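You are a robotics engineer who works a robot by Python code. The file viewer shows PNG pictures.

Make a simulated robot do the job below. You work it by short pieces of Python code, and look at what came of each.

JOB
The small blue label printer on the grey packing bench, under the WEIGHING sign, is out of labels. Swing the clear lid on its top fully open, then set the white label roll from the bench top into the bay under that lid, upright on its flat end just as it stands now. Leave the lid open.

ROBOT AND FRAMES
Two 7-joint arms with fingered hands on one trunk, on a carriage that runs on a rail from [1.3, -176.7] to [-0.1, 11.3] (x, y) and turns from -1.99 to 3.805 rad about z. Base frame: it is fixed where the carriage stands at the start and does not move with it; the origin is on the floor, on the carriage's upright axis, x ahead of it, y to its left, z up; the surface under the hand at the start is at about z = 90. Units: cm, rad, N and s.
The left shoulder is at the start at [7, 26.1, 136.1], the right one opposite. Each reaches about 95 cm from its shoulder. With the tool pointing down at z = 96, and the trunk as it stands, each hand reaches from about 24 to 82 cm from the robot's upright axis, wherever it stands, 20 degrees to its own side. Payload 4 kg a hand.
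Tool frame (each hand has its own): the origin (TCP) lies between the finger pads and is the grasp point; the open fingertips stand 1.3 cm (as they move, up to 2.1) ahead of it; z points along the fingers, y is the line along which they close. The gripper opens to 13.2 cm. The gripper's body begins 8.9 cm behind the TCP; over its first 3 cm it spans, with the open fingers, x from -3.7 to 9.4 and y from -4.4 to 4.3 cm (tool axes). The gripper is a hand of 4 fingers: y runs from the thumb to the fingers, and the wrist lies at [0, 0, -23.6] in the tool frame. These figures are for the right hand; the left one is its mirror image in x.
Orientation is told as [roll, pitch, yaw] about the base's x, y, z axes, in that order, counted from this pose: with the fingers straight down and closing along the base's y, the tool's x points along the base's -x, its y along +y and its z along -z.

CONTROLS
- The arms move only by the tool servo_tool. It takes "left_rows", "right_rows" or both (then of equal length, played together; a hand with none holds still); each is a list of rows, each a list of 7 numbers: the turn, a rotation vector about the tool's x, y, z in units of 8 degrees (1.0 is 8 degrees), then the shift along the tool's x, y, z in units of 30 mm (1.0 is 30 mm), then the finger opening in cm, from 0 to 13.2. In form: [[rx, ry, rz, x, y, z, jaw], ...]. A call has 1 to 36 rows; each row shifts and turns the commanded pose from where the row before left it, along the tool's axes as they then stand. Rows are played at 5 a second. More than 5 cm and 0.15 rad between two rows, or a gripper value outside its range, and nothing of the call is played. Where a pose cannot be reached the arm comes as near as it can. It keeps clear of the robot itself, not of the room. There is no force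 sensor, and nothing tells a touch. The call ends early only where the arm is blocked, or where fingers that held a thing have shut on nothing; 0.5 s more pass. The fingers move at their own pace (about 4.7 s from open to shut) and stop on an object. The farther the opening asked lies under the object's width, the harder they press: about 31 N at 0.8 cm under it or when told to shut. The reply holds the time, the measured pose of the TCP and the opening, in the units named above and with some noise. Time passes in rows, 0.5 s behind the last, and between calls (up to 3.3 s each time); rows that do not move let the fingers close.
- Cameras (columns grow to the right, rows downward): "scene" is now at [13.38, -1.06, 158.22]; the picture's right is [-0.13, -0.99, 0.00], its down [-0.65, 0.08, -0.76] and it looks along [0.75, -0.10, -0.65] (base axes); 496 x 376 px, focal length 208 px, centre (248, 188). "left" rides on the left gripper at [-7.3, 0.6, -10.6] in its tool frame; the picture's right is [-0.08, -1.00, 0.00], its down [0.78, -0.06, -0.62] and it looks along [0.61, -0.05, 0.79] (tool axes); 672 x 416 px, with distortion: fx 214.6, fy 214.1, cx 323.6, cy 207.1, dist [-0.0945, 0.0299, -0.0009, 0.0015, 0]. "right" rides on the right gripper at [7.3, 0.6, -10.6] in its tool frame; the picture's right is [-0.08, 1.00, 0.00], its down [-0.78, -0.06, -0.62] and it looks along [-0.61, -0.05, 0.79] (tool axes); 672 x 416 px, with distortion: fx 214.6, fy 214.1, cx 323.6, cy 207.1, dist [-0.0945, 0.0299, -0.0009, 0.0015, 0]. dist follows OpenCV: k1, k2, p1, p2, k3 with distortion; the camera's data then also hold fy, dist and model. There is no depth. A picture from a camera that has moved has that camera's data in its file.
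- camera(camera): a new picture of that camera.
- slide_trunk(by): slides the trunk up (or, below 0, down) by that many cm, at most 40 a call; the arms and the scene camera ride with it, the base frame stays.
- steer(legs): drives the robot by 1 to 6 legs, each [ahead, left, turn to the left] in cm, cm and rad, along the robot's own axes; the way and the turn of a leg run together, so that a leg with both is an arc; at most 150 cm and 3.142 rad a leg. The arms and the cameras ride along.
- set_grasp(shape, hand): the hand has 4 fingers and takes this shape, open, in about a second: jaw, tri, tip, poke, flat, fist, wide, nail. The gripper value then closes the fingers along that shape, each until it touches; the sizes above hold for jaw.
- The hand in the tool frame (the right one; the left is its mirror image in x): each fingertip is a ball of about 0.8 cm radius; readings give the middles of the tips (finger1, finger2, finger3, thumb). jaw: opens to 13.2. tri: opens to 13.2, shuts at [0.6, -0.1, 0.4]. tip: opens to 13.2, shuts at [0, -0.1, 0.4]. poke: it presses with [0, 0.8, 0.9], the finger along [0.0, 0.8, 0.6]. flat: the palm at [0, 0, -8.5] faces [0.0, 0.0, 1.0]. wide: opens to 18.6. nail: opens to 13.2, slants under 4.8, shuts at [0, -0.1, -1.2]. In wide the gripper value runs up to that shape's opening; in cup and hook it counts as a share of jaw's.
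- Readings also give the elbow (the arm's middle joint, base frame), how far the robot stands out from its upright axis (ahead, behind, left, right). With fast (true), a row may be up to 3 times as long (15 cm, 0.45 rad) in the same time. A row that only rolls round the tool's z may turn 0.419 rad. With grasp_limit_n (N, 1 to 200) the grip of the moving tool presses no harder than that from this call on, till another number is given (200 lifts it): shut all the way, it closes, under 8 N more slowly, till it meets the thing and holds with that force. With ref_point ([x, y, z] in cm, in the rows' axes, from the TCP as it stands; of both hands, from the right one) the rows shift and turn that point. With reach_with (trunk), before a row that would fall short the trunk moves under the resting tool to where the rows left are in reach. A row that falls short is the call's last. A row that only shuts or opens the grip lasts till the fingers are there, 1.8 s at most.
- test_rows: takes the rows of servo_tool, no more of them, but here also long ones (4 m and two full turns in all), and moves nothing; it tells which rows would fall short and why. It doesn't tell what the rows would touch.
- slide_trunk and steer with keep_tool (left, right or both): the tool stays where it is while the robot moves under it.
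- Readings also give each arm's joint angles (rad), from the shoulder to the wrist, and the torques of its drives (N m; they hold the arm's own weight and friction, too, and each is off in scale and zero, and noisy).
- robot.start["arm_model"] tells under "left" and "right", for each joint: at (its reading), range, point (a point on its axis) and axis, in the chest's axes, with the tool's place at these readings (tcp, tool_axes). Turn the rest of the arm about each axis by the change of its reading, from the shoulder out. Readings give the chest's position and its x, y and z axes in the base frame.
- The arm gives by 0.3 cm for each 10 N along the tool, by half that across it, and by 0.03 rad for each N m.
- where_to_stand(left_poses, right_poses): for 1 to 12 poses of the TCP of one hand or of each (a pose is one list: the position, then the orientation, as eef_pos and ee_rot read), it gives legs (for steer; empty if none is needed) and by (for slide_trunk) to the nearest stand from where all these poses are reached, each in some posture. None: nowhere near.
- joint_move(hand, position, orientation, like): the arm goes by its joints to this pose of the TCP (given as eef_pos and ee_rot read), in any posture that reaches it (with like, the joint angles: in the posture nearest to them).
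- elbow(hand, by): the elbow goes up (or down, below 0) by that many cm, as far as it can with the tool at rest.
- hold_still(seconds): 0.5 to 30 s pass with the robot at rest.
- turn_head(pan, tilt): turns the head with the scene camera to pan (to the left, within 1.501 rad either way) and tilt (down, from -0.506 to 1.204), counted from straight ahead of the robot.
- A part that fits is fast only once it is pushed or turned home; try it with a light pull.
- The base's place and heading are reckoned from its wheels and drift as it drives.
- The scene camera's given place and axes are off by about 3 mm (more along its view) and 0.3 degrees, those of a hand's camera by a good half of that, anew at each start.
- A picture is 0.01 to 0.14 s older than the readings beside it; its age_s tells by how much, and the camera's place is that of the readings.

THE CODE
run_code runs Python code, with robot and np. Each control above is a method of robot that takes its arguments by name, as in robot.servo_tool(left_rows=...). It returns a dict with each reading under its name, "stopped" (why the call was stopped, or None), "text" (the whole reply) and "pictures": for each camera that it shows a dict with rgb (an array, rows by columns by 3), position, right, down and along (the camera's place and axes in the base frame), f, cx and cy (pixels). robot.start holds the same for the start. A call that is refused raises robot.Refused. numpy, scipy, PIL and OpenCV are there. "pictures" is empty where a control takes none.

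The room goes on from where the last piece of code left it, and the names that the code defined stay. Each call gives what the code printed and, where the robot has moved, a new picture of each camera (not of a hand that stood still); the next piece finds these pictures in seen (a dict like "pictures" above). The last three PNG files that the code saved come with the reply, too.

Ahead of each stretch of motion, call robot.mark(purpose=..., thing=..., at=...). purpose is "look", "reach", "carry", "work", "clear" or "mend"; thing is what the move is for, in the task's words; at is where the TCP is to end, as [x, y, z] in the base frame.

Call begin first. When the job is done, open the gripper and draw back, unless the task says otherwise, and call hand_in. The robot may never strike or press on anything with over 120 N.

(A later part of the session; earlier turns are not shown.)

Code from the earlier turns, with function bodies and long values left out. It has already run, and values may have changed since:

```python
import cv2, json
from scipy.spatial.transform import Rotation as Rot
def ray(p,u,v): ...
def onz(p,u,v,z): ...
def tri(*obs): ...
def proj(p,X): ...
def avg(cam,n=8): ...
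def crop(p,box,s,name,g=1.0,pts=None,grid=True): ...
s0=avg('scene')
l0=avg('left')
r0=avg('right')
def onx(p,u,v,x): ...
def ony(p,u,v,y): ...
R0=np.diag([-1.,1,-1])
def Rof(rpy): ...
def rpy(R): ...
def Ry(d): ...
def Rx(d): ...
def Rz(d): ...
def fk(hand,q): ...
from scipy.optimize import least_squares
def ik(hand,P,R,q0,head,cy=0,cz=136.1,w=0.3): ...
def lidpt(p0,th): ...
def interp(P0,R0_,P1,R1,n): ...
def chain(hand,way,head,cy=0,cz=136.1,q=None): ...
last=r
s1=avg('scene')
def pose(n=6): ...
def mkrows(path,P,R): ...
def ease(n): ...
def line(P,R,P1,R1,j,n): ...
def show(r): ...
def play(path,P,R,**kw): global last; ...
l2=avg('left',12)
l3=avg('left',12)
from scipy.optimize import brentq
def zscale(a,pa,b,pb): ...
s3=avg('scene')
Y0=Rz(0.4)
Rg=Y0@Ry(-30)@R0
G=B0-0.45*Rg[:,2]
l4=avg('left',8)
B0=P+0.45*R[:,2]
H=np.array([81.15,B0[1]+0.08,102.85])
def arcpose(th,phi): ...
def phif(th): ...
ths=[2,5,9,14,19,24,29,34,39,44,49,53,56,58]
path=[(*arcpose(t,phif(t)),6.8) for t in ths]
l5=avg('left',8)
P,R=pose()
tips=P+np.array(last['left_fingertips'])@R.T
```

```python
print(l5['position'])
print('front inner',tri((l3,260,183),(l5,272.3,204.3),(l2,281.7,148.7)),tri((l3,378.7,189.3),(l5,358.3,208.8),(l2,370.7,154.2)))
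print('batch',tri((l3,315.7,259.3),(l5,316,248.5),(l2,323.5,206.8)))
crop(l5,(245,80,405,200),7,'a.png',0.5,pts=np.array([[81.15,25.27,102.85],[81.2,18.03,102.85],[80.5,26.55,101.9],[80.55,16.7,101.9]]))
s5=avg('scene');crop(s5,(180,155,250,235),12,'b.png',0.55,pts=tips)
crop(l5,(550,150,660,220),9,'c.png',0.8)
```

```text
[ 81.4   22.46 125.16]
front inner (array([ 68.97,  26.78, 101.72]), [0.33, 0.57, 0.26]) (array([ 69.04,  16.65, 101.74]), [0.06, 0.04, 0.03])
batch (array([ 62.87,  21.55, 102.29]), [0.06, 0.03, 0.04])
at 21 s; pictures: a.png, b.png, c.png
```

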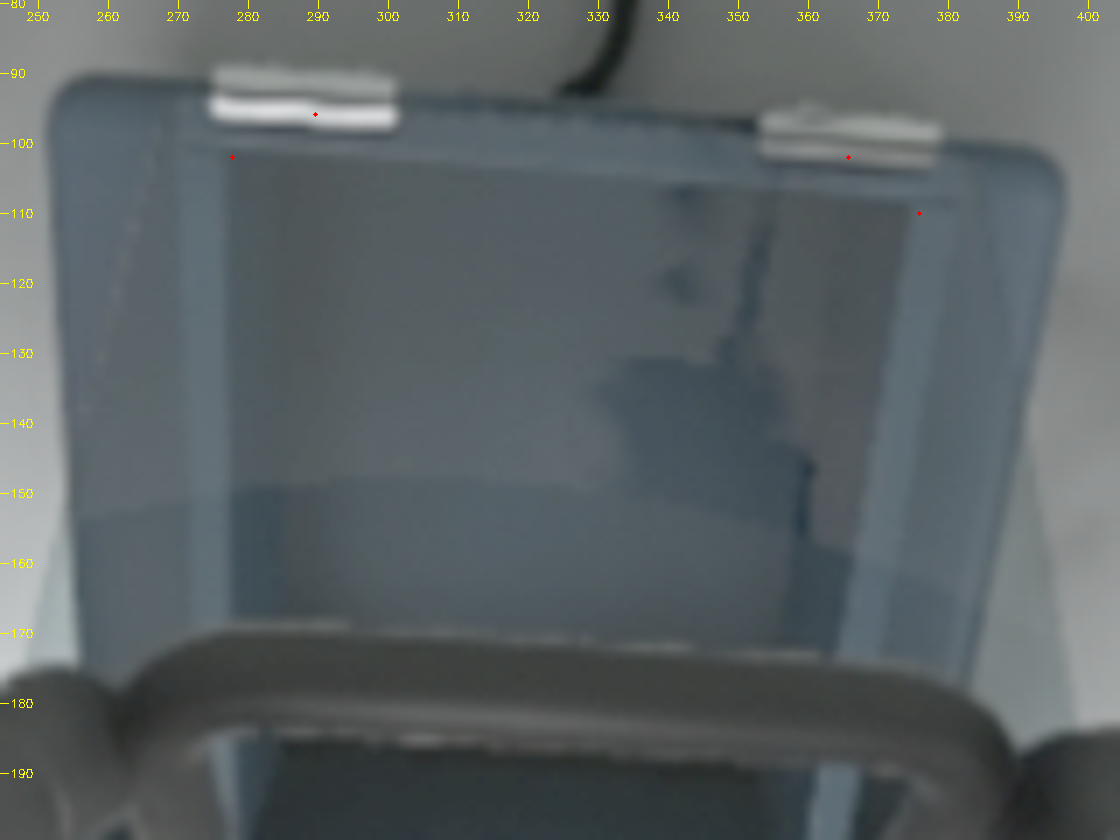

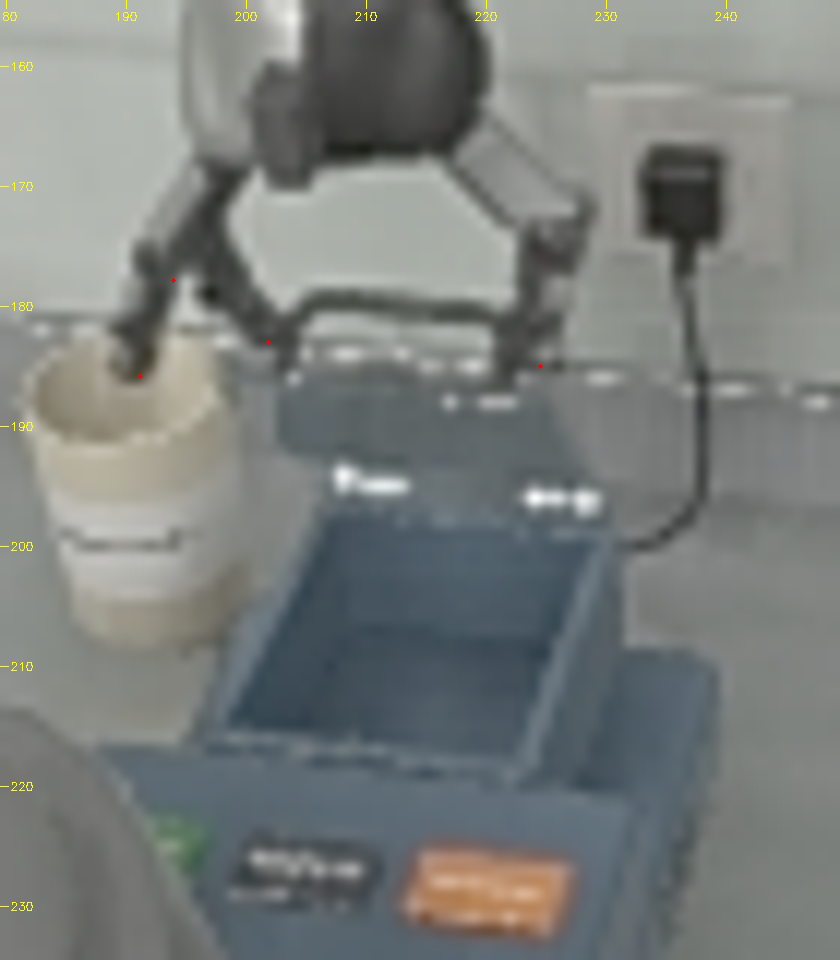

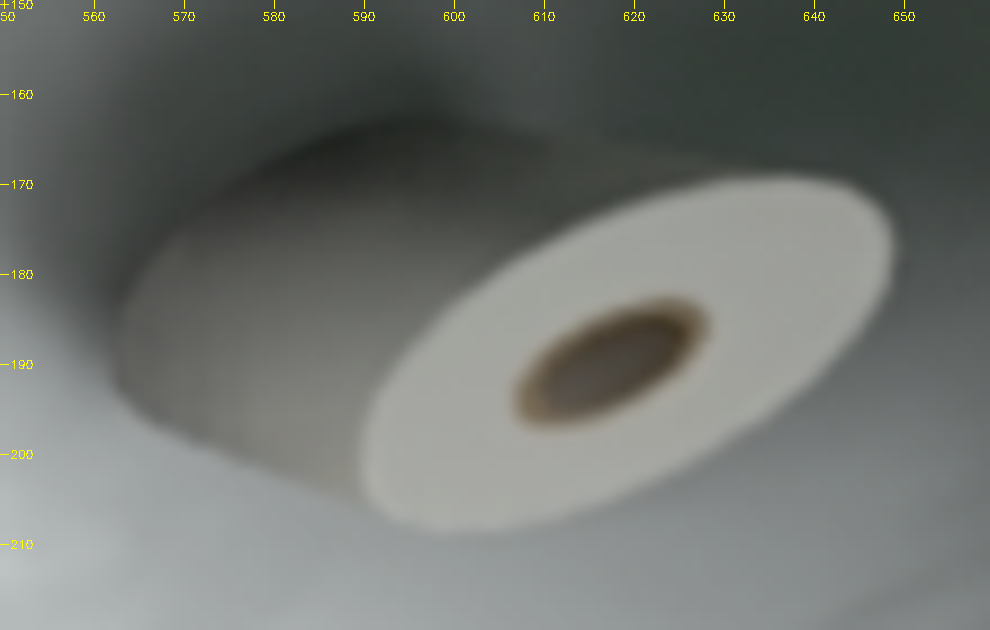

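```python
hl=tri((l3,278.4,17.6),(l5,288,93.5),(l2,299,26.8));hr=tri((l3,377.3,25.7),(l5,366,99.5),(l2,370,33.4));print(hl,hr)
Hn=(hl[0]+hr[0])/2
H=np.array([(Hn[0]*2+81.15)/3,H[1],(Hn[2]*2+102.85)/3]);print(H)
def thnow(P,R):
    a=B0-H;b=P+0.45*R[:,2]-H
    return np.degrees(np.arctan2(b[2],-b[0])-np.arctan2(a[2],-a[0])),np.hypot(b[0],b[2])-np.hypot(a[0],a[2])
P,R=pose();print(thnow(P,R))
full=[(*arcpose(t,phif(t)),6.8) for t in range(62,124,4)]
print(robot.test_rows(left_rows=mkrows(full,P,R))['text'])
path=[(*arcpose(t,phif(t)),6.8) for t in [60,63,67,72,77,82,86,90,93,95]]
play(path,P,R)
l6=avg('left',8);P,R=pose();tips=P+np.array(last['left_fingertips'])@R.T;print(tips,thnow(P,R))
crop(l6,(190,130,470,280),4.3,'a.png',0.5,pts=tips)
```

```text
(array([ 81.34,  25.38, 102.65]), [0.06, 0.07, 0.06]) (array([ 81.42,  17.97, 102.59]), [0.05, 0.02, 0.04])
[ 81.3   21.92 102.7 ]
(np.float64(56.53553849325823), np.float64(0.06437279729114387))
every row is in reach
left fingertips at the last pose, as now bent (base frame): [[90.6, 30.3, 111.7], [88.3, 26.3, 111.7], [86.0, 29.9, 112.4], [88.4, 17.0, 111.8]]
stopped None
time_s 23.7
left_eef_pos [83.36, 21.91, 114.64]
left_ee_rot [0.003, 0.041, 0.005]
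left_width 7.41
left_fingertips [[-2.22, 8.51, 0.16], [-0.05, 4.43, 0.46], [2.23, 8.13, 0.28], [0.01, -4.83, 0.26]]
left_joint angles [1.726, 1.73, -1.616, 1.07, -1.635, 1.695, -1.288]
left_joint torques [6.43, -2.25, 7.96, 0.4, 0.63, -0.05, 0.04]
left_elbow [53.43, 33.95, 135.58]
chest position [-0.16, 0.09, 136.13]
[[ 85.53  30.43 114.41]
 [ 83.37  26.34 114.19]
 [ 81.08  30.03 114.48]
 [ 83.36  17.08 114.37]] (np.float64(93.73788971129682), np.float64(0.37544093771424514))
at 24 s; pictures: scene, left, a.png
```

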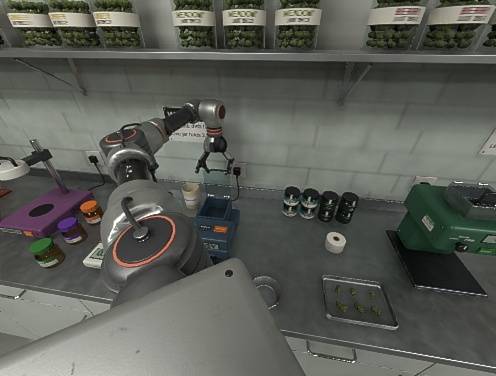

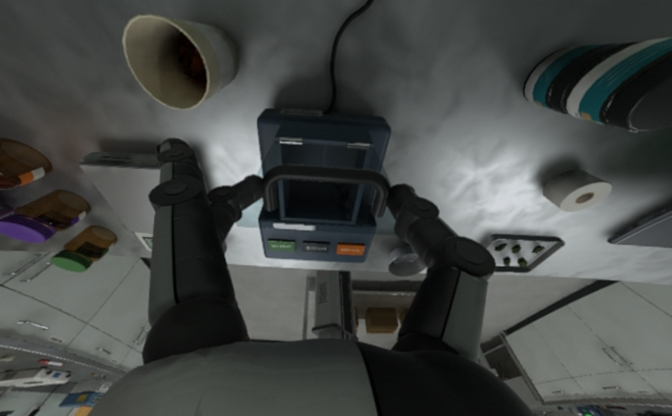

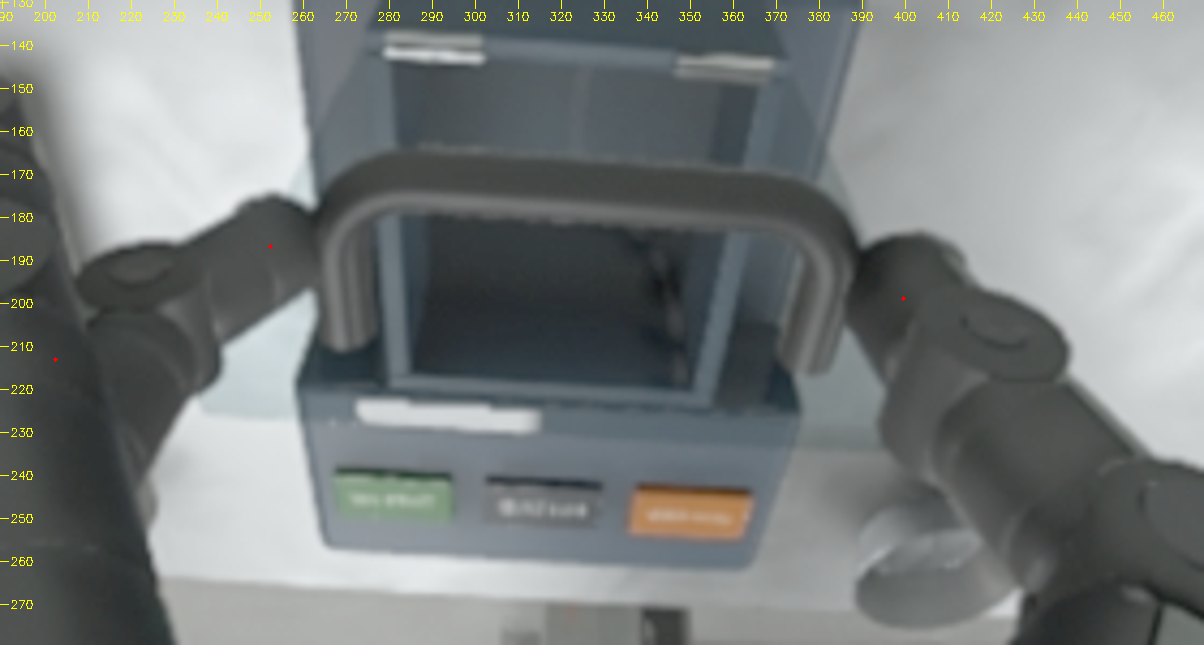

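```python
def barshift(a,b):
    ga=cv2.cvtColor(a['rgb'],cv2.COLOR_RGB2GRAY).astype(np.float32);gb=cv2.cvtColor(b['rgb'],cv2.COLOR_RGB2GRAY).astype(np.float32)
    fa=(a['rgb'][...,2].astype(np.float32)-a['rgb'][...,0])/(ga+10);fb=(b['rgb'][...,2].astype(np.float32)-b['rgb'][...,0])/(gb+10)
    m=cv2.matchTemplate(fb[150:225,262:392],fa[160:200,265:389],cv2.TM_CCOEFF_NORMED)
    i=np.unravel_index(m.argmax(),m.shape);return i[0]-10,i[1]-3,round(float(m.max()),2)
tq0=np.array(last['left_joint torques']);th=95
for tgt in (101,106,111):
    P,R=pose()
    path=[(*arcpose(t,phif(t)),6.8) for t in np.linspace(th,tgt,4)[1:]]
    last=robot.servo_tool(left_rows=mkrows(path,P,R),grasp_limit_n=6);th=tgt
    l7=avg('left',6);P,R=pose();tq=np.array(last['left_joint torques']);bs=barshift(l6,l7)
    print(tgt,last['stopped'],thnow(P,R),P-path[-1][0],tq,last['left_width'],last['left_fingertips'],bs)
    if abs(tq[5]-tq0[5])>0.9 or abs(bs[0])>=2 or last['stopped']: break
tips=P+np.array(last['left_fingertips'])@R.T
crop(l7,(190,130,470,280),4.3,'a.png',0.5,pts=np.r_[tips,[hl[0],hr[0]]])
```

```text
101 None (np.float64(101.74774080504739), np.float64(0.120052670546551)) [ 0.18 -0.18  0.07] [ 6.63 -3.39  6.55  1.13  1.24  0.19  0.05] 8.29 [[-2.22, 8.51, 0.16], [0.06, 4.55, 0.51], [2.37, 7.86, 0.39], [0.01, -4.83, 0.26]] (np.int64(1), np.int64(-1), 0.93)
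106 None (np.float64(106.46928807864586), np.float64(-0.31389136218402847)) [-0.03 -0.02 -0.33] [ 9.38 -2.38  7.64  0.27  0.78 -0.56  0.05] 8.35 [[-2.22, 8.51, 0.16], [0.07, 4.16, 0.44], [2.37, 7.86, 0.39], [0.04, -4.81, 0.41]] (np.int64(13), np.int64(-1), 0.92)
at 26 s; pictures: scene, left, a.png
```

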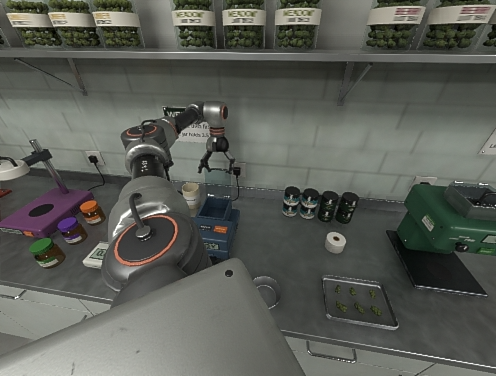

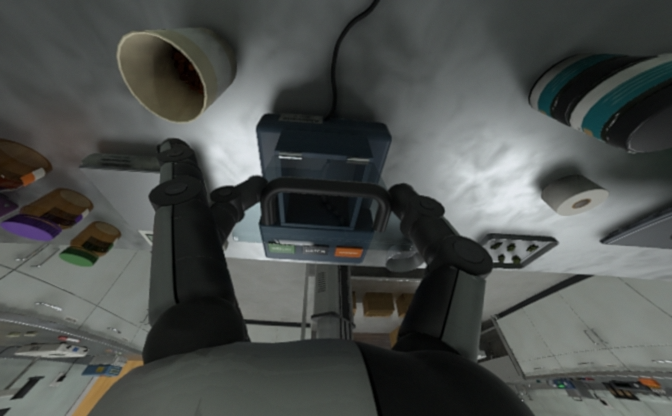

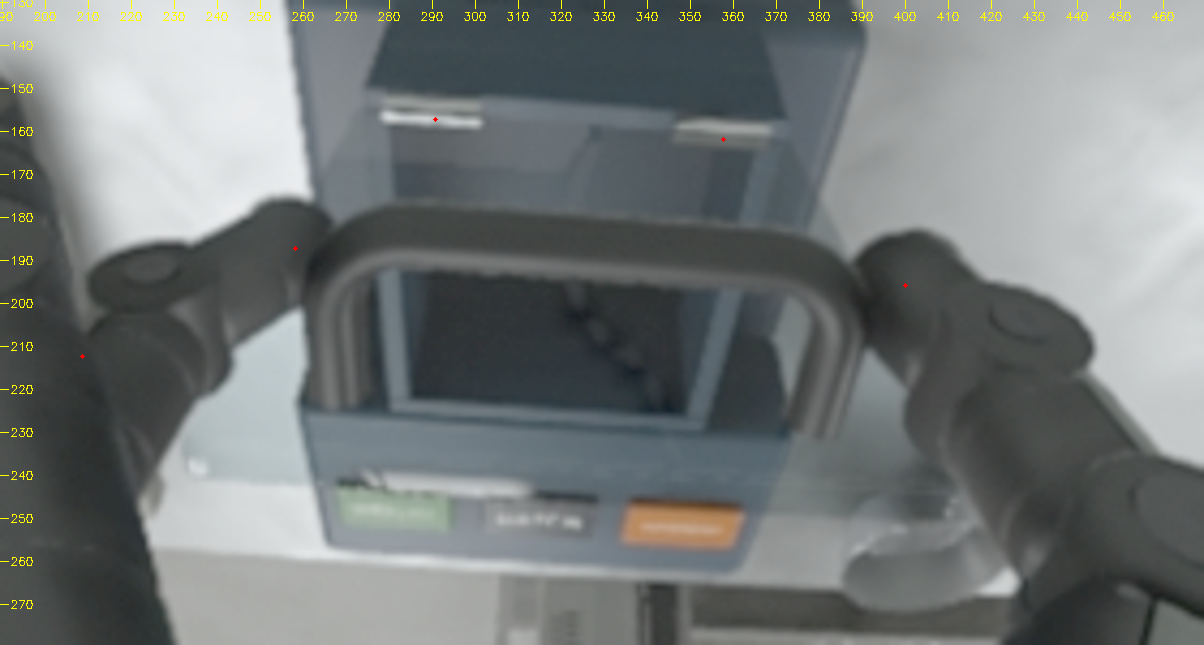

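```python
Hx=(hl[0]+hr[0])/2
def circ(p,u,v,L):
    o,d=ray(p,u,v);o2=(o-Hx)[[0,2]];d2=d[[0,2]]
    ts=np.roots([d2@d2,2*o2@d2,o2@o2-L*L]);t=min(ts.real);q=o2+t*d2
    return round(float(np.degrees(np.arctan2(q[1],-q[0]))),1),o+t*d
print('closed edge',onz(l3,300,188.7,102.4),'bar',onz(l3,320,173,105.3))
for hb in (2.4,2.8):
  Lb=np.hypot(11.35,hb);a0=np.degrees(np.arctan2(hb,11.35))
  for nm,p,v in (('58',l5,178),('95',l6,173),('106',l7,185.5)):
    a,X=circ(p,325,v,Lb);print(hb,nm,round(a-a0,1),X)
for nm,p,v in (('58',l5,220),('95',l6,227),('106',l7,243.5)): print(nm,circ(p,320,v,12.7))
for i in range(4):
    r=robot.camera(camera='left');print(r['left_width'],r['left_fingertips'],r['left_joint torques'])
print(last['text'])
s7=avg('scene');crop(s7,(180,145,260,235),11,'b.png',0.55,pts=tips)
```

```text
closed edge [ 68.79  23.1  102.4 ] bar [ 70.06  21.65 105.3 ]
2.4 58 56.3 [ 77.07  21.82 113.39]
2.4 95 93.6 [ 84.49  21.93 113.8 ]
2.4 106 102.7 [ 86.21  22.   113.17]
2.8 58 54.7 [ 77.11  21.82 113.5 ]
2.8 95 91.7 [ 84.53  21.94 113.88]
2.8 106 100.8 [ 86.27  22.   113.24]
58 (53.8, array([ 73.87,  21.87, 112.86]))
95 (90.0, array([ 81.37,  21.98, 115.32]))
106 (98.2, array([ 83.2 ,  22.01, 115.19]))
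Traceback (most recent call last):
  File "code20", line 14, in <module>
    r=robot.camera(camera='left');print(r['left_width'],r['left_fingertips'],r['left_joint torques'])
                                        ~^^^^^^^^^^^^^^
KeyError: 'left_width'
at 26 s; pictures: none, as the robot has not moved
```

```python
def pose():
    return np.array(last['left_eef_pos']),Rof(last['left_ee_rot'])
P,R=pose()
robot.mark(purpose='clear',thing='handle of the clear lid',at=list(map(float,P)))
last=robot.servo_tool(left_rows=[[0,0,0,0,0,0,10.0]]*2,grasp_limit_n=10);show(last)
l8=avg('left',8);print(barshift(l7,l8),l7['position'],l8['position'])
crop(l8,(190,130,470,280),4.3,'a.png',0.5)
```

```text
stopped None
time_s 27.4
left_eef_pos [85.68, 21.98, 113.25]
left_ee_rot [0.006, 0.115, 0.013]
left_width 10.02
left_fingertips [[-2.24, 10.16, -1.2], [-0.04, 5.79, 0.6], [2.25, 10.31, -1.19], [0.0, -5.84, 0.42]]
left_joint angles [1.689, 1.611, -1.658, 0.834, -1.58, 1.703, -1.395]
left_joint torques [8.85, -1.35, 7.42, -0.03, 0.61, 0.21, 0.05]
left_elbow [56.08, 30.56, 136.02]
chest position [-0.12, 0.04, 136.12]
(np.int64(1), np.int64(0), 0.97) [ 94.17  22.68 123.05] [ 94.26  22.57 123.08]
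at 27 s; pictures: scene, left, a.png
```

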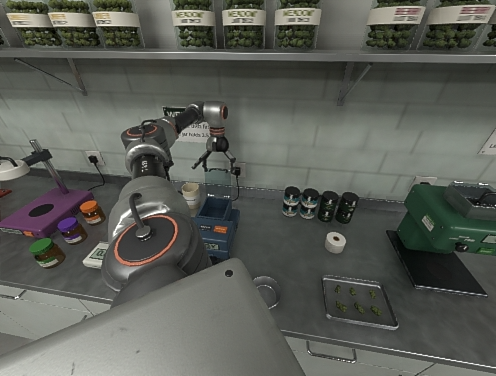

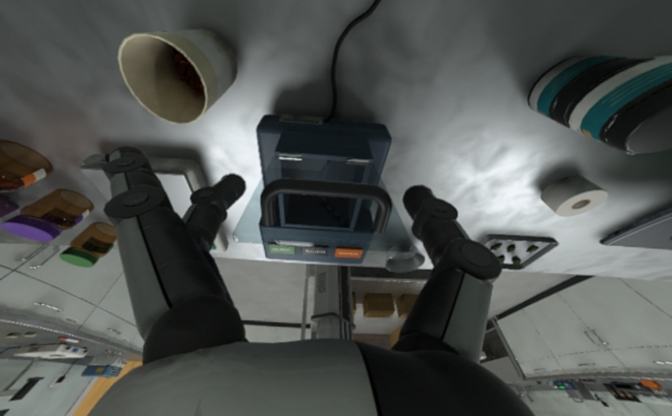

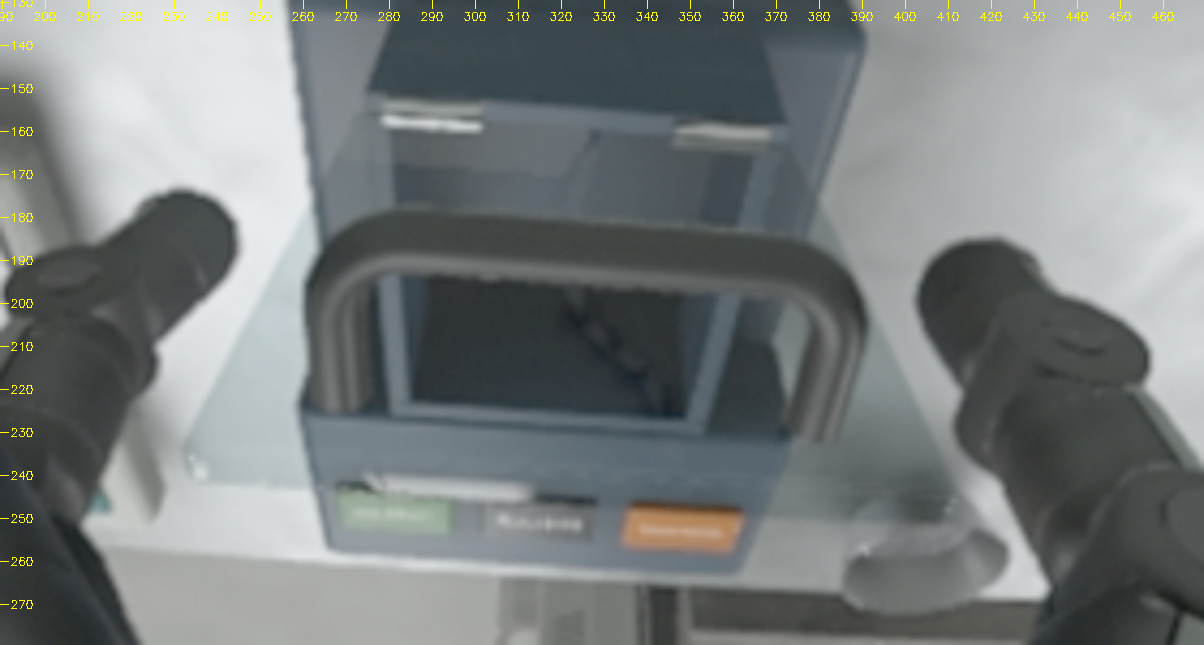

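```python
print('floor scene',onx(s5,217,207.3,80.6),'rim',onx(s5,217,198.3,80.6))
print('roll',tri((l2,639.8,161.8),(l5,617.5,189.8),(s1,336,239)),tri((l2,639.8,161.8),(l5,617.5,189.8),(r0,268,167.8),(s0,293.9,206.2)))
def circle(c,r,z,n=40): return np.array([[c[0]+r*np.cos(a),c[1]+r*np.sin(a),z] for a in np.linspace(0,2*np.pi,n,endpoint=False)])
obs=[(l2,1,[(612.5,168),(648,137.7),(668.6,155),(630,185),(625,146),(657,176)]),(l2,0,[(575,169),(582,152),(581,181)]),
     (l5,1,[(589.5,201),(602,208.7),(648.8,177),(636,168.8),(610,176.5),(630,197.5)]),(l5,0,[(562,190),(566,196)]),
     (r0,1,[(254.5,166),(281.5,169),(266.5,155.3),(270,179.7)]),(r0,0,[(270,148.4),(283.6,160)])]
def res(x):
    out=[]
    for p,top,pp in obs:
        for u,v in pp:
            X=onz(p,u,v,x[3]+top*x[4]);out.append(np.hypot(X[0]-x[0],X[1]-x[1])-x[2])
    return out
s=least_squares(res,[71.8,-28.3,3.6,90,4.8]);print(s.x,np.round(s.fun,2))
def box(z): return np.array([[69.0,26.55,z],[69.05,16.65,z],[80.6,26.6,z],[80.65,16.7,z]])
crop(l8,(265,150,385,235),9,'a.png',0.4,pts=np.r_[box(101.75),box(96)])
s8=avg('scene');crop(s8,(185,170,250,230),16,'b.png',0.5,pts=np.r_[box(101.75),box(96)])
crop(l5,(255,150,395,225),8,'c.png',0.4,pts=np.r_[box(101.75),box(96)])
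```

```text
floor scene [80.6  22.89 96.75] rim [ 80.6   22.42 102.04]
roll (array([ 72.03, -28.36,  94.66]), [0.07, 0.1, 0.18]) (array([ 72.05, -28.34,  94.78]), [0.03, 0.05, 0.3, 0.26])
[ 72.03 -28.65   3.63  90.04   4.44] [ 0.    0.08  0.03 -0.03  0.01  0.11 -0.    0.07 -0.12 -0.03  0.06 -0.03 -0.05 -0.07 -0.18 -0.02 -0.09 -0.01  0.04  0.09 -0.    0.13 -0.01]
at 27 s; pictures: a.png, b.png, c.png
```

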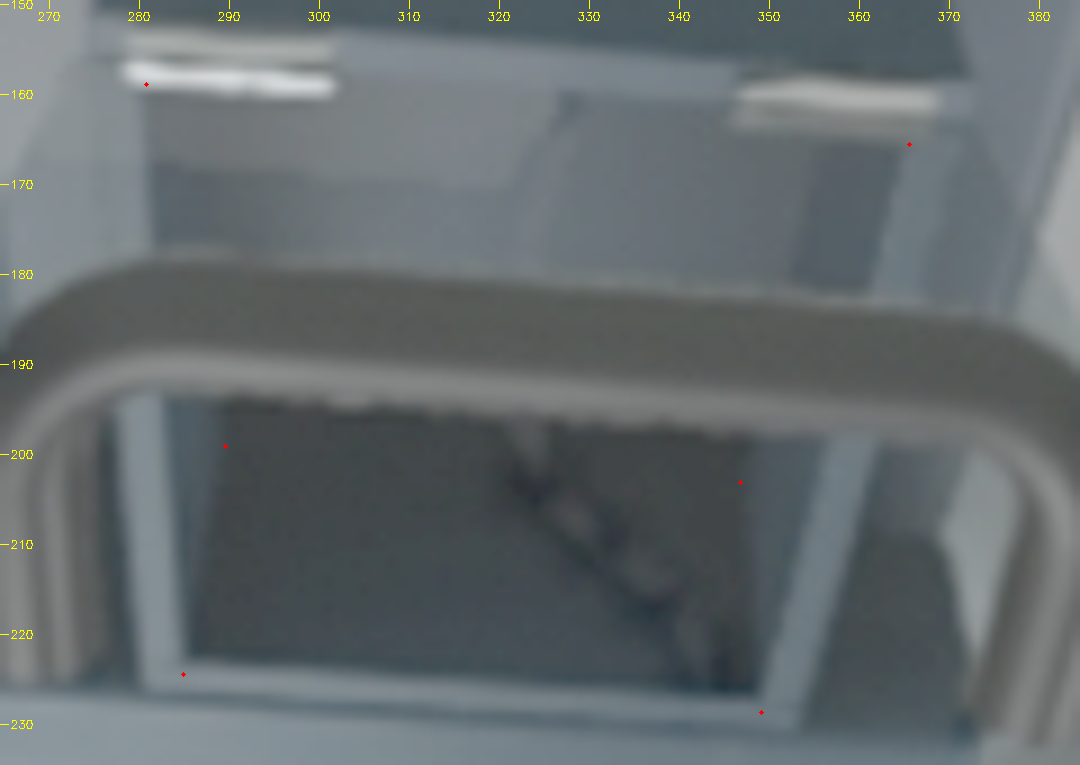

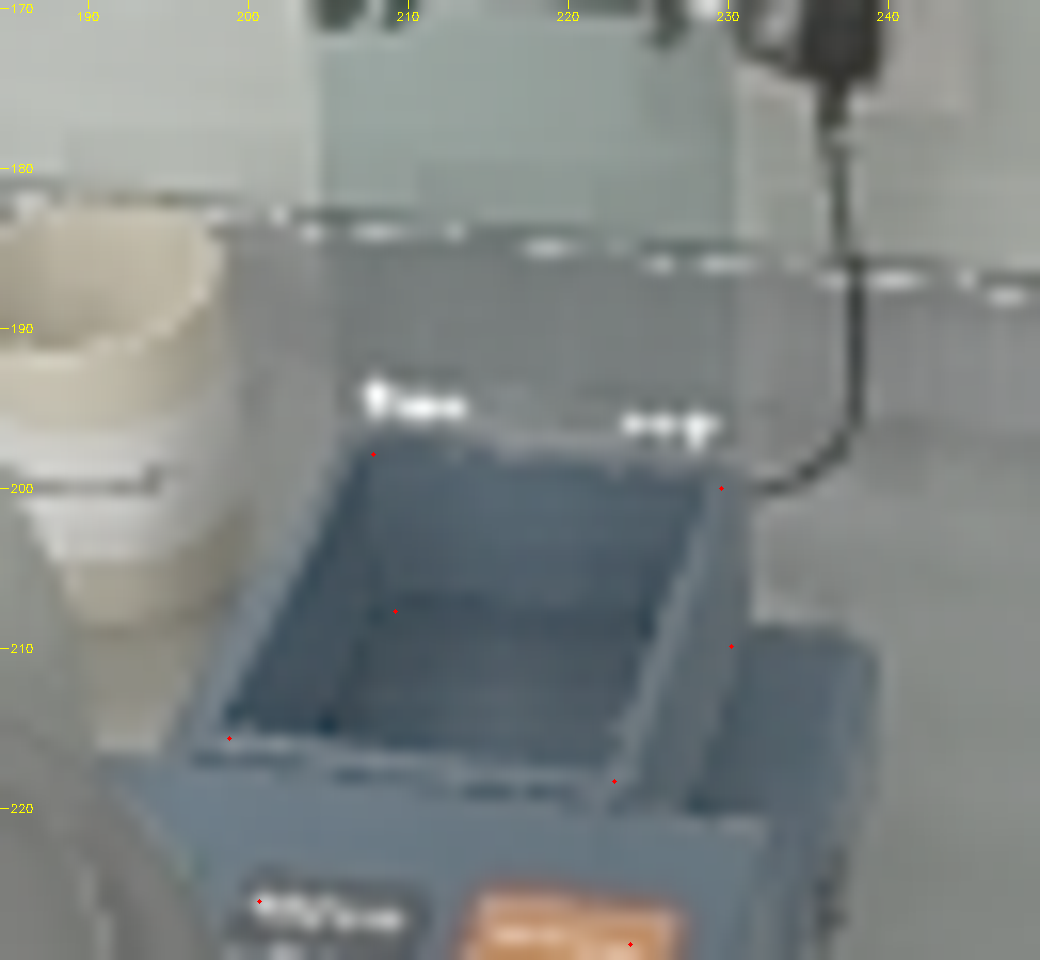

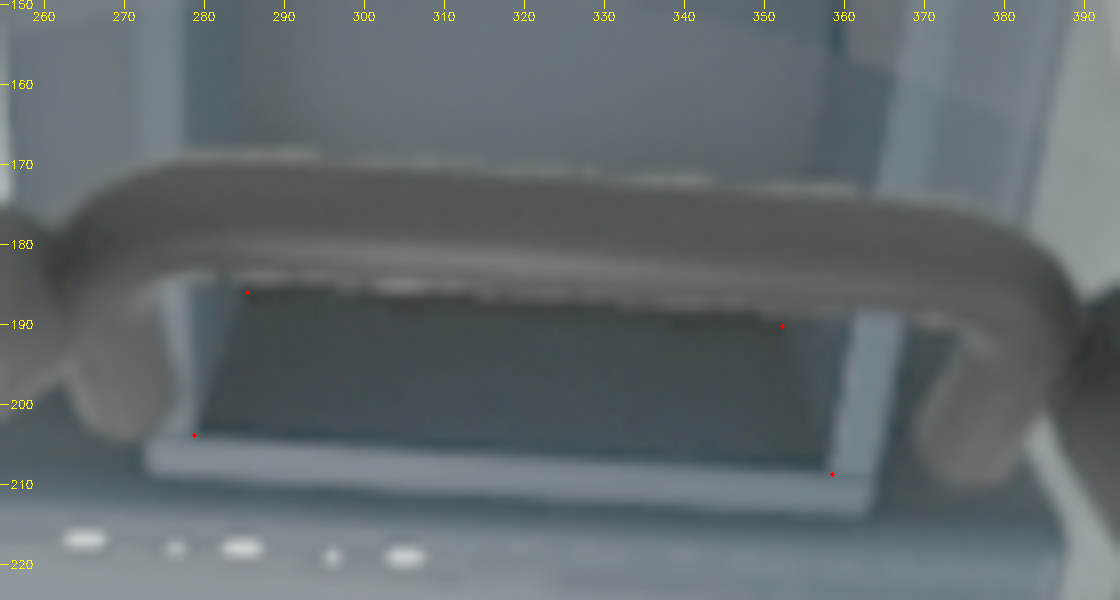

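```python
print('floor',ony(l8,353.5,172,16.68),ony(l5,285,160,26.58),ony(l5,357.5,168,16.68),ony(l3,274,150,26.58),ony(l3,366,150,16.68))
ct=dict(l8);ct.update(position=np.array([-7.3,.6,-10.6]))
P,R=pose()
for k in ('right','down','along'): ct[k]=R0.T@l0[k]
for nm,u,v in (('fDIP',222,192.5),('tDIP',421,205),('tPIP',470,252)):
    print(nm,[onx(ct,u,v,x) for x in (-0.9,-1.1)])
print('open: tDIP',onx(ct,455,207,-1),'tPIP',onx(ct,460,248,-1.1),'f1 DIP',onx(ct,179,155,-3.3),'f1 PIP',onx(ct,161,193,-3.4))
crop(l4,(120,120,520,360),3,'a.png',0.45)
crop(s5,(185,155,235,195),22,'b.png',0.55)
crop(l0,(120,120,520,360),3,'c.png',0.45)
```

```text
floor [75.6  16.68 95.94] [72.98 26.58 96.27] [72.92 16.68 97.28] [72.45 26.58 95.57] [72.98 16.68 96.23]
fDIP [array([-0.9 ,  5.32, -1.7 ]), array([-1.1 ,  5.17, -1.98])]
tDIP [array([-0.9 , -5.09, -1.69]), array([-1.1 , -4.91, -1.97])]
tPIP [array([-0.9 , -6.14, -4.88]), array([-1.1 , -5.92, -5.06])]
open: tDIP [-1.   -6.95 -1.81] tPIP [-1.1  -5.58 -4.86] f1 DIP [-3.3   6.34 -2.55] f1 PIP [-3.4   5.32 -5.4 ]
at 27 s; pictures: a.png, b.png, c.png
```

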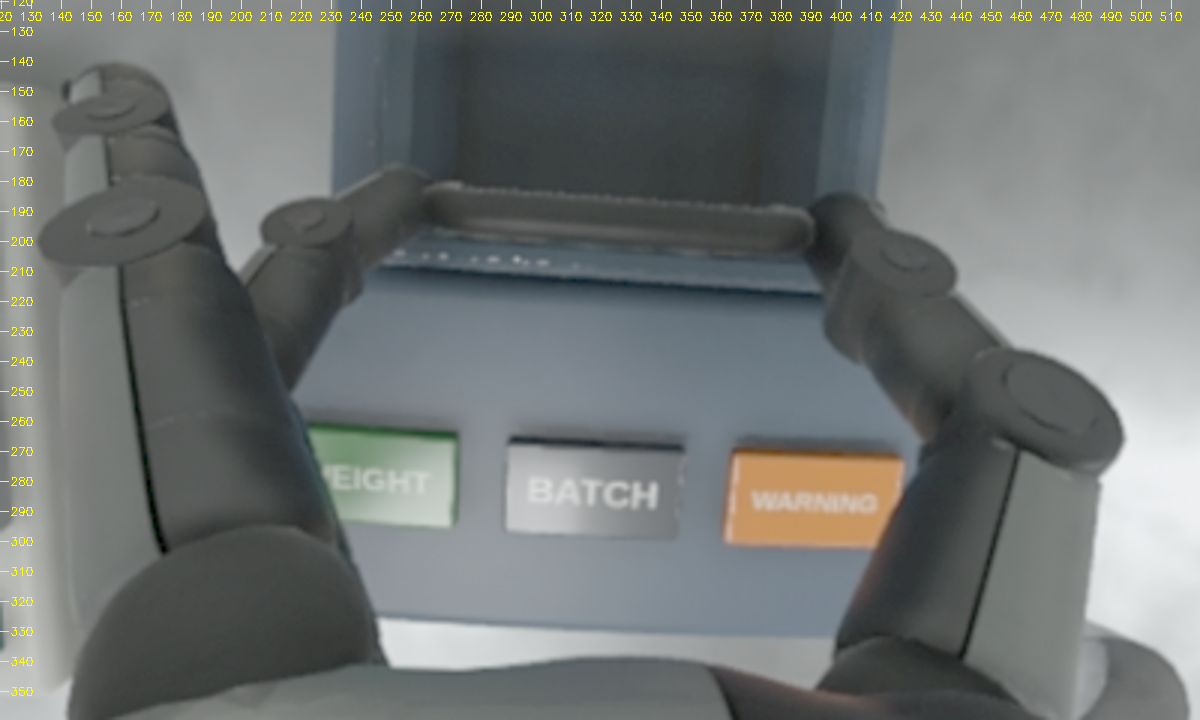

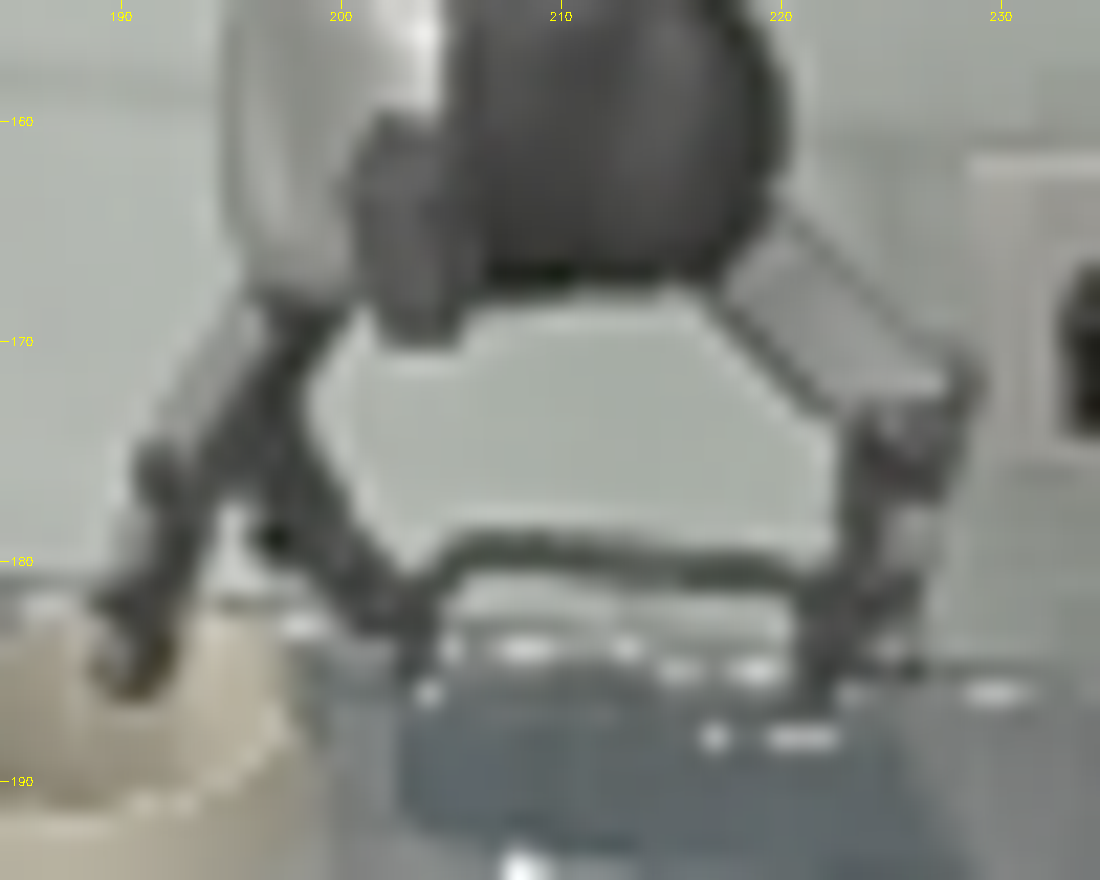

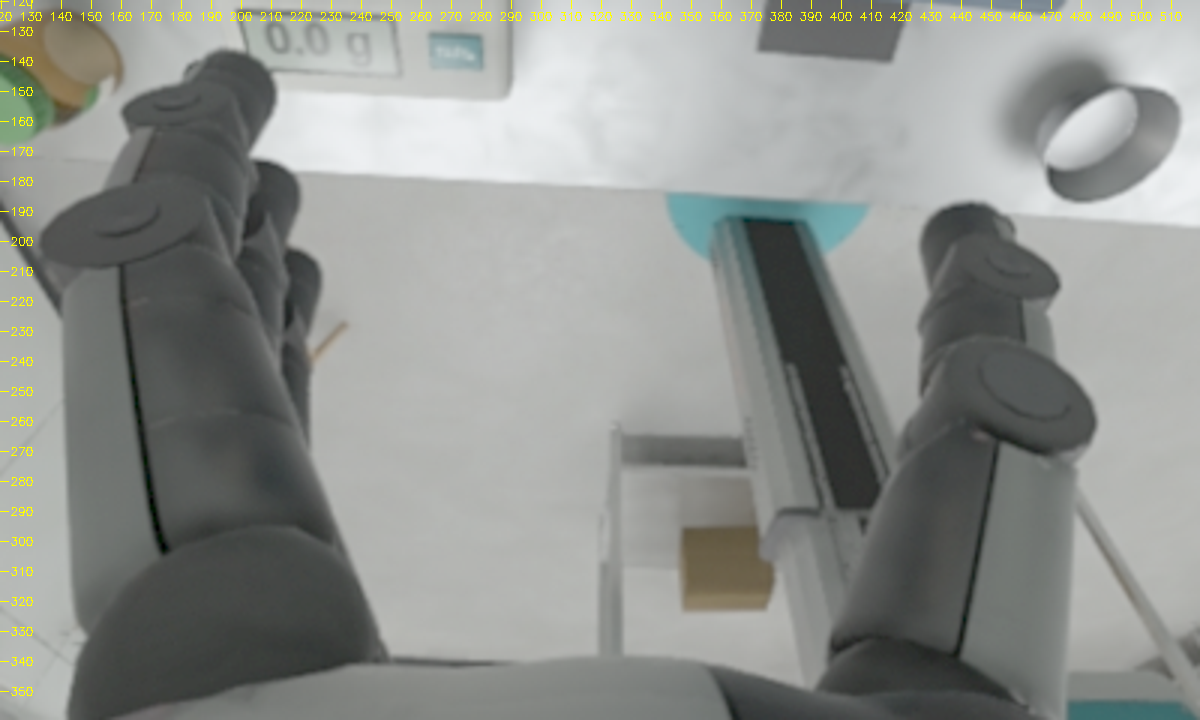

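```python
def ss(t,a,b):
    x=np.clip((t-a)/(b-a),0,1);return x*x*(3-2*x)
def hop(P,R,P1,R1,ztop,n,j,up=0.3,xy=(0.14,0.95),down=0.4):
    rv=Rot.from_matrix(R1@R.T).as_rotvec();out=[];P1=np.array(P1,float)
    for t in np.linspace(0,1,n+1)[1:]:
        s=ss(t,*xy);X=P+(P1-P)*s
        X[2]=P[2]+(ztop-P[2])*ss(t,0,up)+(P1[2]-ztop)*ss(t,down,1)
        out.append((X,Rot.from_rotvec(rv*s).as_matrix()@R,j))
    return out
P,R=pose()
Rr=Rz(25)@R0
path=hop(P,R,[72.0,-28.5,100.5],Rr,119.5,28,12,up=0.24,xy=(0.14,0.97),down=0.45)
print(np.array([p[0] for p in path])[:12])
t=robot.test_rows(left_rows=mkrows(path,P,R));print(t['text'])
assert 'every row' in t['text']
robot.mark(purpose='reach',thing='white label roll',at=[72.0,-28.5,94.2])
play(path,P,R)
last=robot.set_grasp(shape='jaw',hand='left');show(last)
l9=avg('left',10)
crop(l9,(250,70,420,200),6.5,'a.png',0.8,pts=np.r_[circle((72.03,-28.5),3.6,94.5),circle((72.03,-28.5),3.6,90)])
```

```text
[[ 85.68  21.98 113.62]
 [ 85.68  21.98 114.58]
 [ 85.68  21.98 115.87]
 [ 85.68  21.98 117.26]
 [ 85.59  21.66 118.48]
 [ 85.37  20.84 119.3 ]
 [ 85.02  19.56 119.5 ]
 [ 84.56  17.86 119.5 ]
 [ 84.    15.8  119.5 ]
 [ 83.36  13.42 119.5 ]
 [ 82.64  10.78 119.5 ]
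 [ 81.87   7.92 119.5 ]]
every row is in reach
left fingertips at the last pose, as now bent (base frame): [[69.7, -18.2, 101.9], [69.4, -23.2, 100.2], [65.4, -20.1, 101.9], [74.3, -33.8, 100.3]]
stopped None
time_s 33.4
left_eef_pos [71.89, -28.36, 100.74]
left_ee_rot [-0.001, 0.007, 0.431]
left_width 11.86
left_fingertips [[-2.31, 10.22, -1.24], [-0.01, 6.81, 0.51], [2.25, 10.31, -1.19], [0.02, -6.97, 0.36]]
left_joint angles [1.447, 0.812, -1.714, 1.012, -1.515, 1.326, -0.002]
left_joint torques [25.04, 2.43, 7.59, -0.57, 0.6, 0.02, 0.01]
left_elbow [61.96, 2.2, 131.83]
chest position [0.08, 0.07, 136.05]
stopped None
time_s 34.3
left_eef_pos [71.89, -28.37, 100.75]
left_ee_rot [-0.003, 0.007, 0.43]
left_width 13.2
left_fingertips [[-2.28, 7.49, 0.45], [-0.01, 7.41, 0.51], [2.32, 7.51, 0.56], [0.1, -7.59, 0.33]]
left_joint angles [1.447, 0.812, -1.714, 1.014, -1.515, 1.326, -0.002]
left_joint torques [26.28, 3.16, 7.93, -0.82, 0.63, 0.16, 0.09]
left_elbow [61.96, 2.2, 131.83]
chest position [0.08, 0.04, 136.05]
at 34 s; pictures: scene, left, a.png
```

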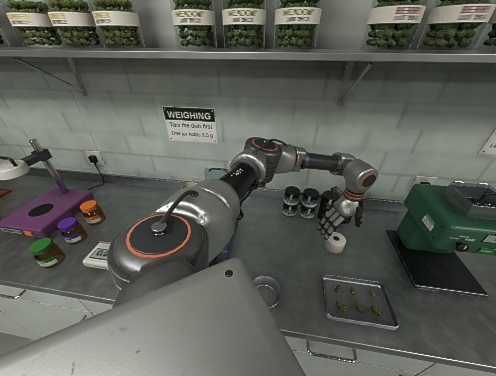

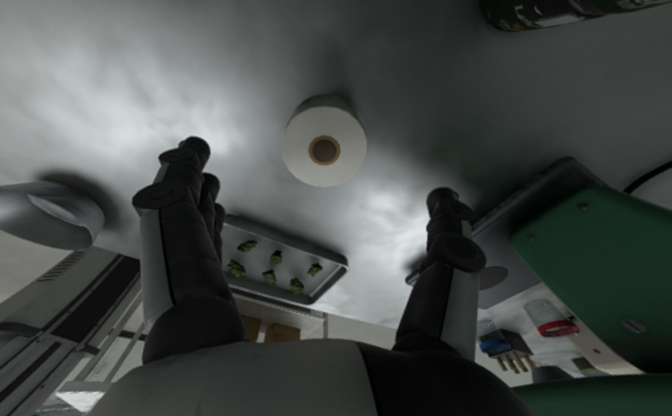

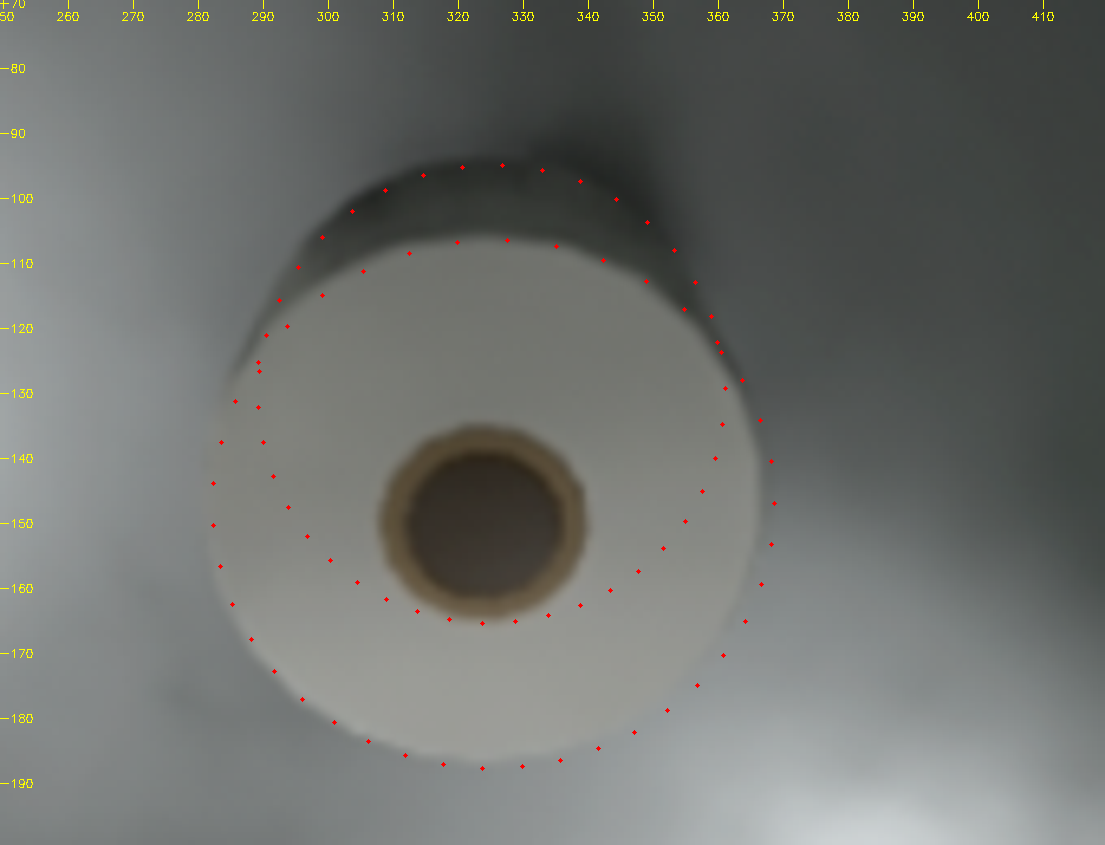

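```python
C=onz(l9,323.8,150,94.5);print(C,tri((l9,323.8,150),(l2,639.8,161.8),(l5,617.5,189.8)))
P,R=pose()
G=C+0.1*Rr[:,1];G[2]=94.15
robot.mark(purpose='reach',thing='white label roll',at=list(map(float,G)))
play(line(P,R,G,Rr,8.4,9),P,R,grasp_limit_n=16)
P,R=pose();print('err',P-G)
if np.linalg.norm(P-G)>0.15: play([(G,Rr,5.0)]*3,P,R)
else: last=robot.servo_tool(left_rows=[[0,0,0,0,0,0,5.0]]);show(last)
l10=avg('left',10);P,R=pose();tips=P+np.array(last['left_fingertips'])@R.T;print(tips,np.hypot(*(tips-C)[:,:2].T))
crop(l10,(130,110,510,300),3.2,'a.png',0.55,pts=np.r_[circle(C,3.6,94.5),tips])
```

```text
[ 72.09 -28.31  94.5 ] (array([ 72.12, -28.28,  94.78]), [0.07, 0.06, 0.03])
stopped None
time_s 36.3
left_eef_pos [71.93, -28.4, 94.07]
left_ee_rot [-0.005, -0.004, 0.438]
left_width 8.35
left_fingertips [[-2.32, 5.02, 0.5], [0.06, 4.97, 0.62], [2.3, 4.98, 0.47], [0.02, -5.1, 0.34]]
left_joint angles [1.337, 0.761, -1.714, 0.92, -1.524, 1.222, -0.031]
left_joint torques [26.45, 3.26, 6.59, -0.59, 0.57, 0.07, 0.03]
left_elbow [61.09, 0.92, 128.72]
chest position [0.08, 0.05, 136.05]
err [-0.12 -0.18 -0.08]
stopped None
time_s 37.3
left_eef_pos [72.25, -28.22, 94.24]
left_ee_rot [0.006, -0.006, 0.438]
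left_width 6.3
left_fingertips [[-2.36, 3.48, 0.47], [0.01, 4.19, 0.51], [2.32, 3.51, 0.5], [0.07, -4.28, 0.45]]
left_joint angles [1.339, 0.757, -1.716, 0.909, -1.524, 1.232, -0.038]
left_joint torques [25.7, 3.33, 7.61, -1.13, 0.65, 0.1, -0.04]
left_elbow [60.7, 1.04, 128.96]
chest position [0.08, 0.05, 136.04]
[[ 72.91 -24.06  93.81]
 [ 70.47 -24.43  93.76]
 [ 68.66 -26.02  93.75]
 [ 74.   -32.12  93.76]] [4.32 4.21 4.12 4.27]
at 37 s; pictures: scene, left, a.png
```

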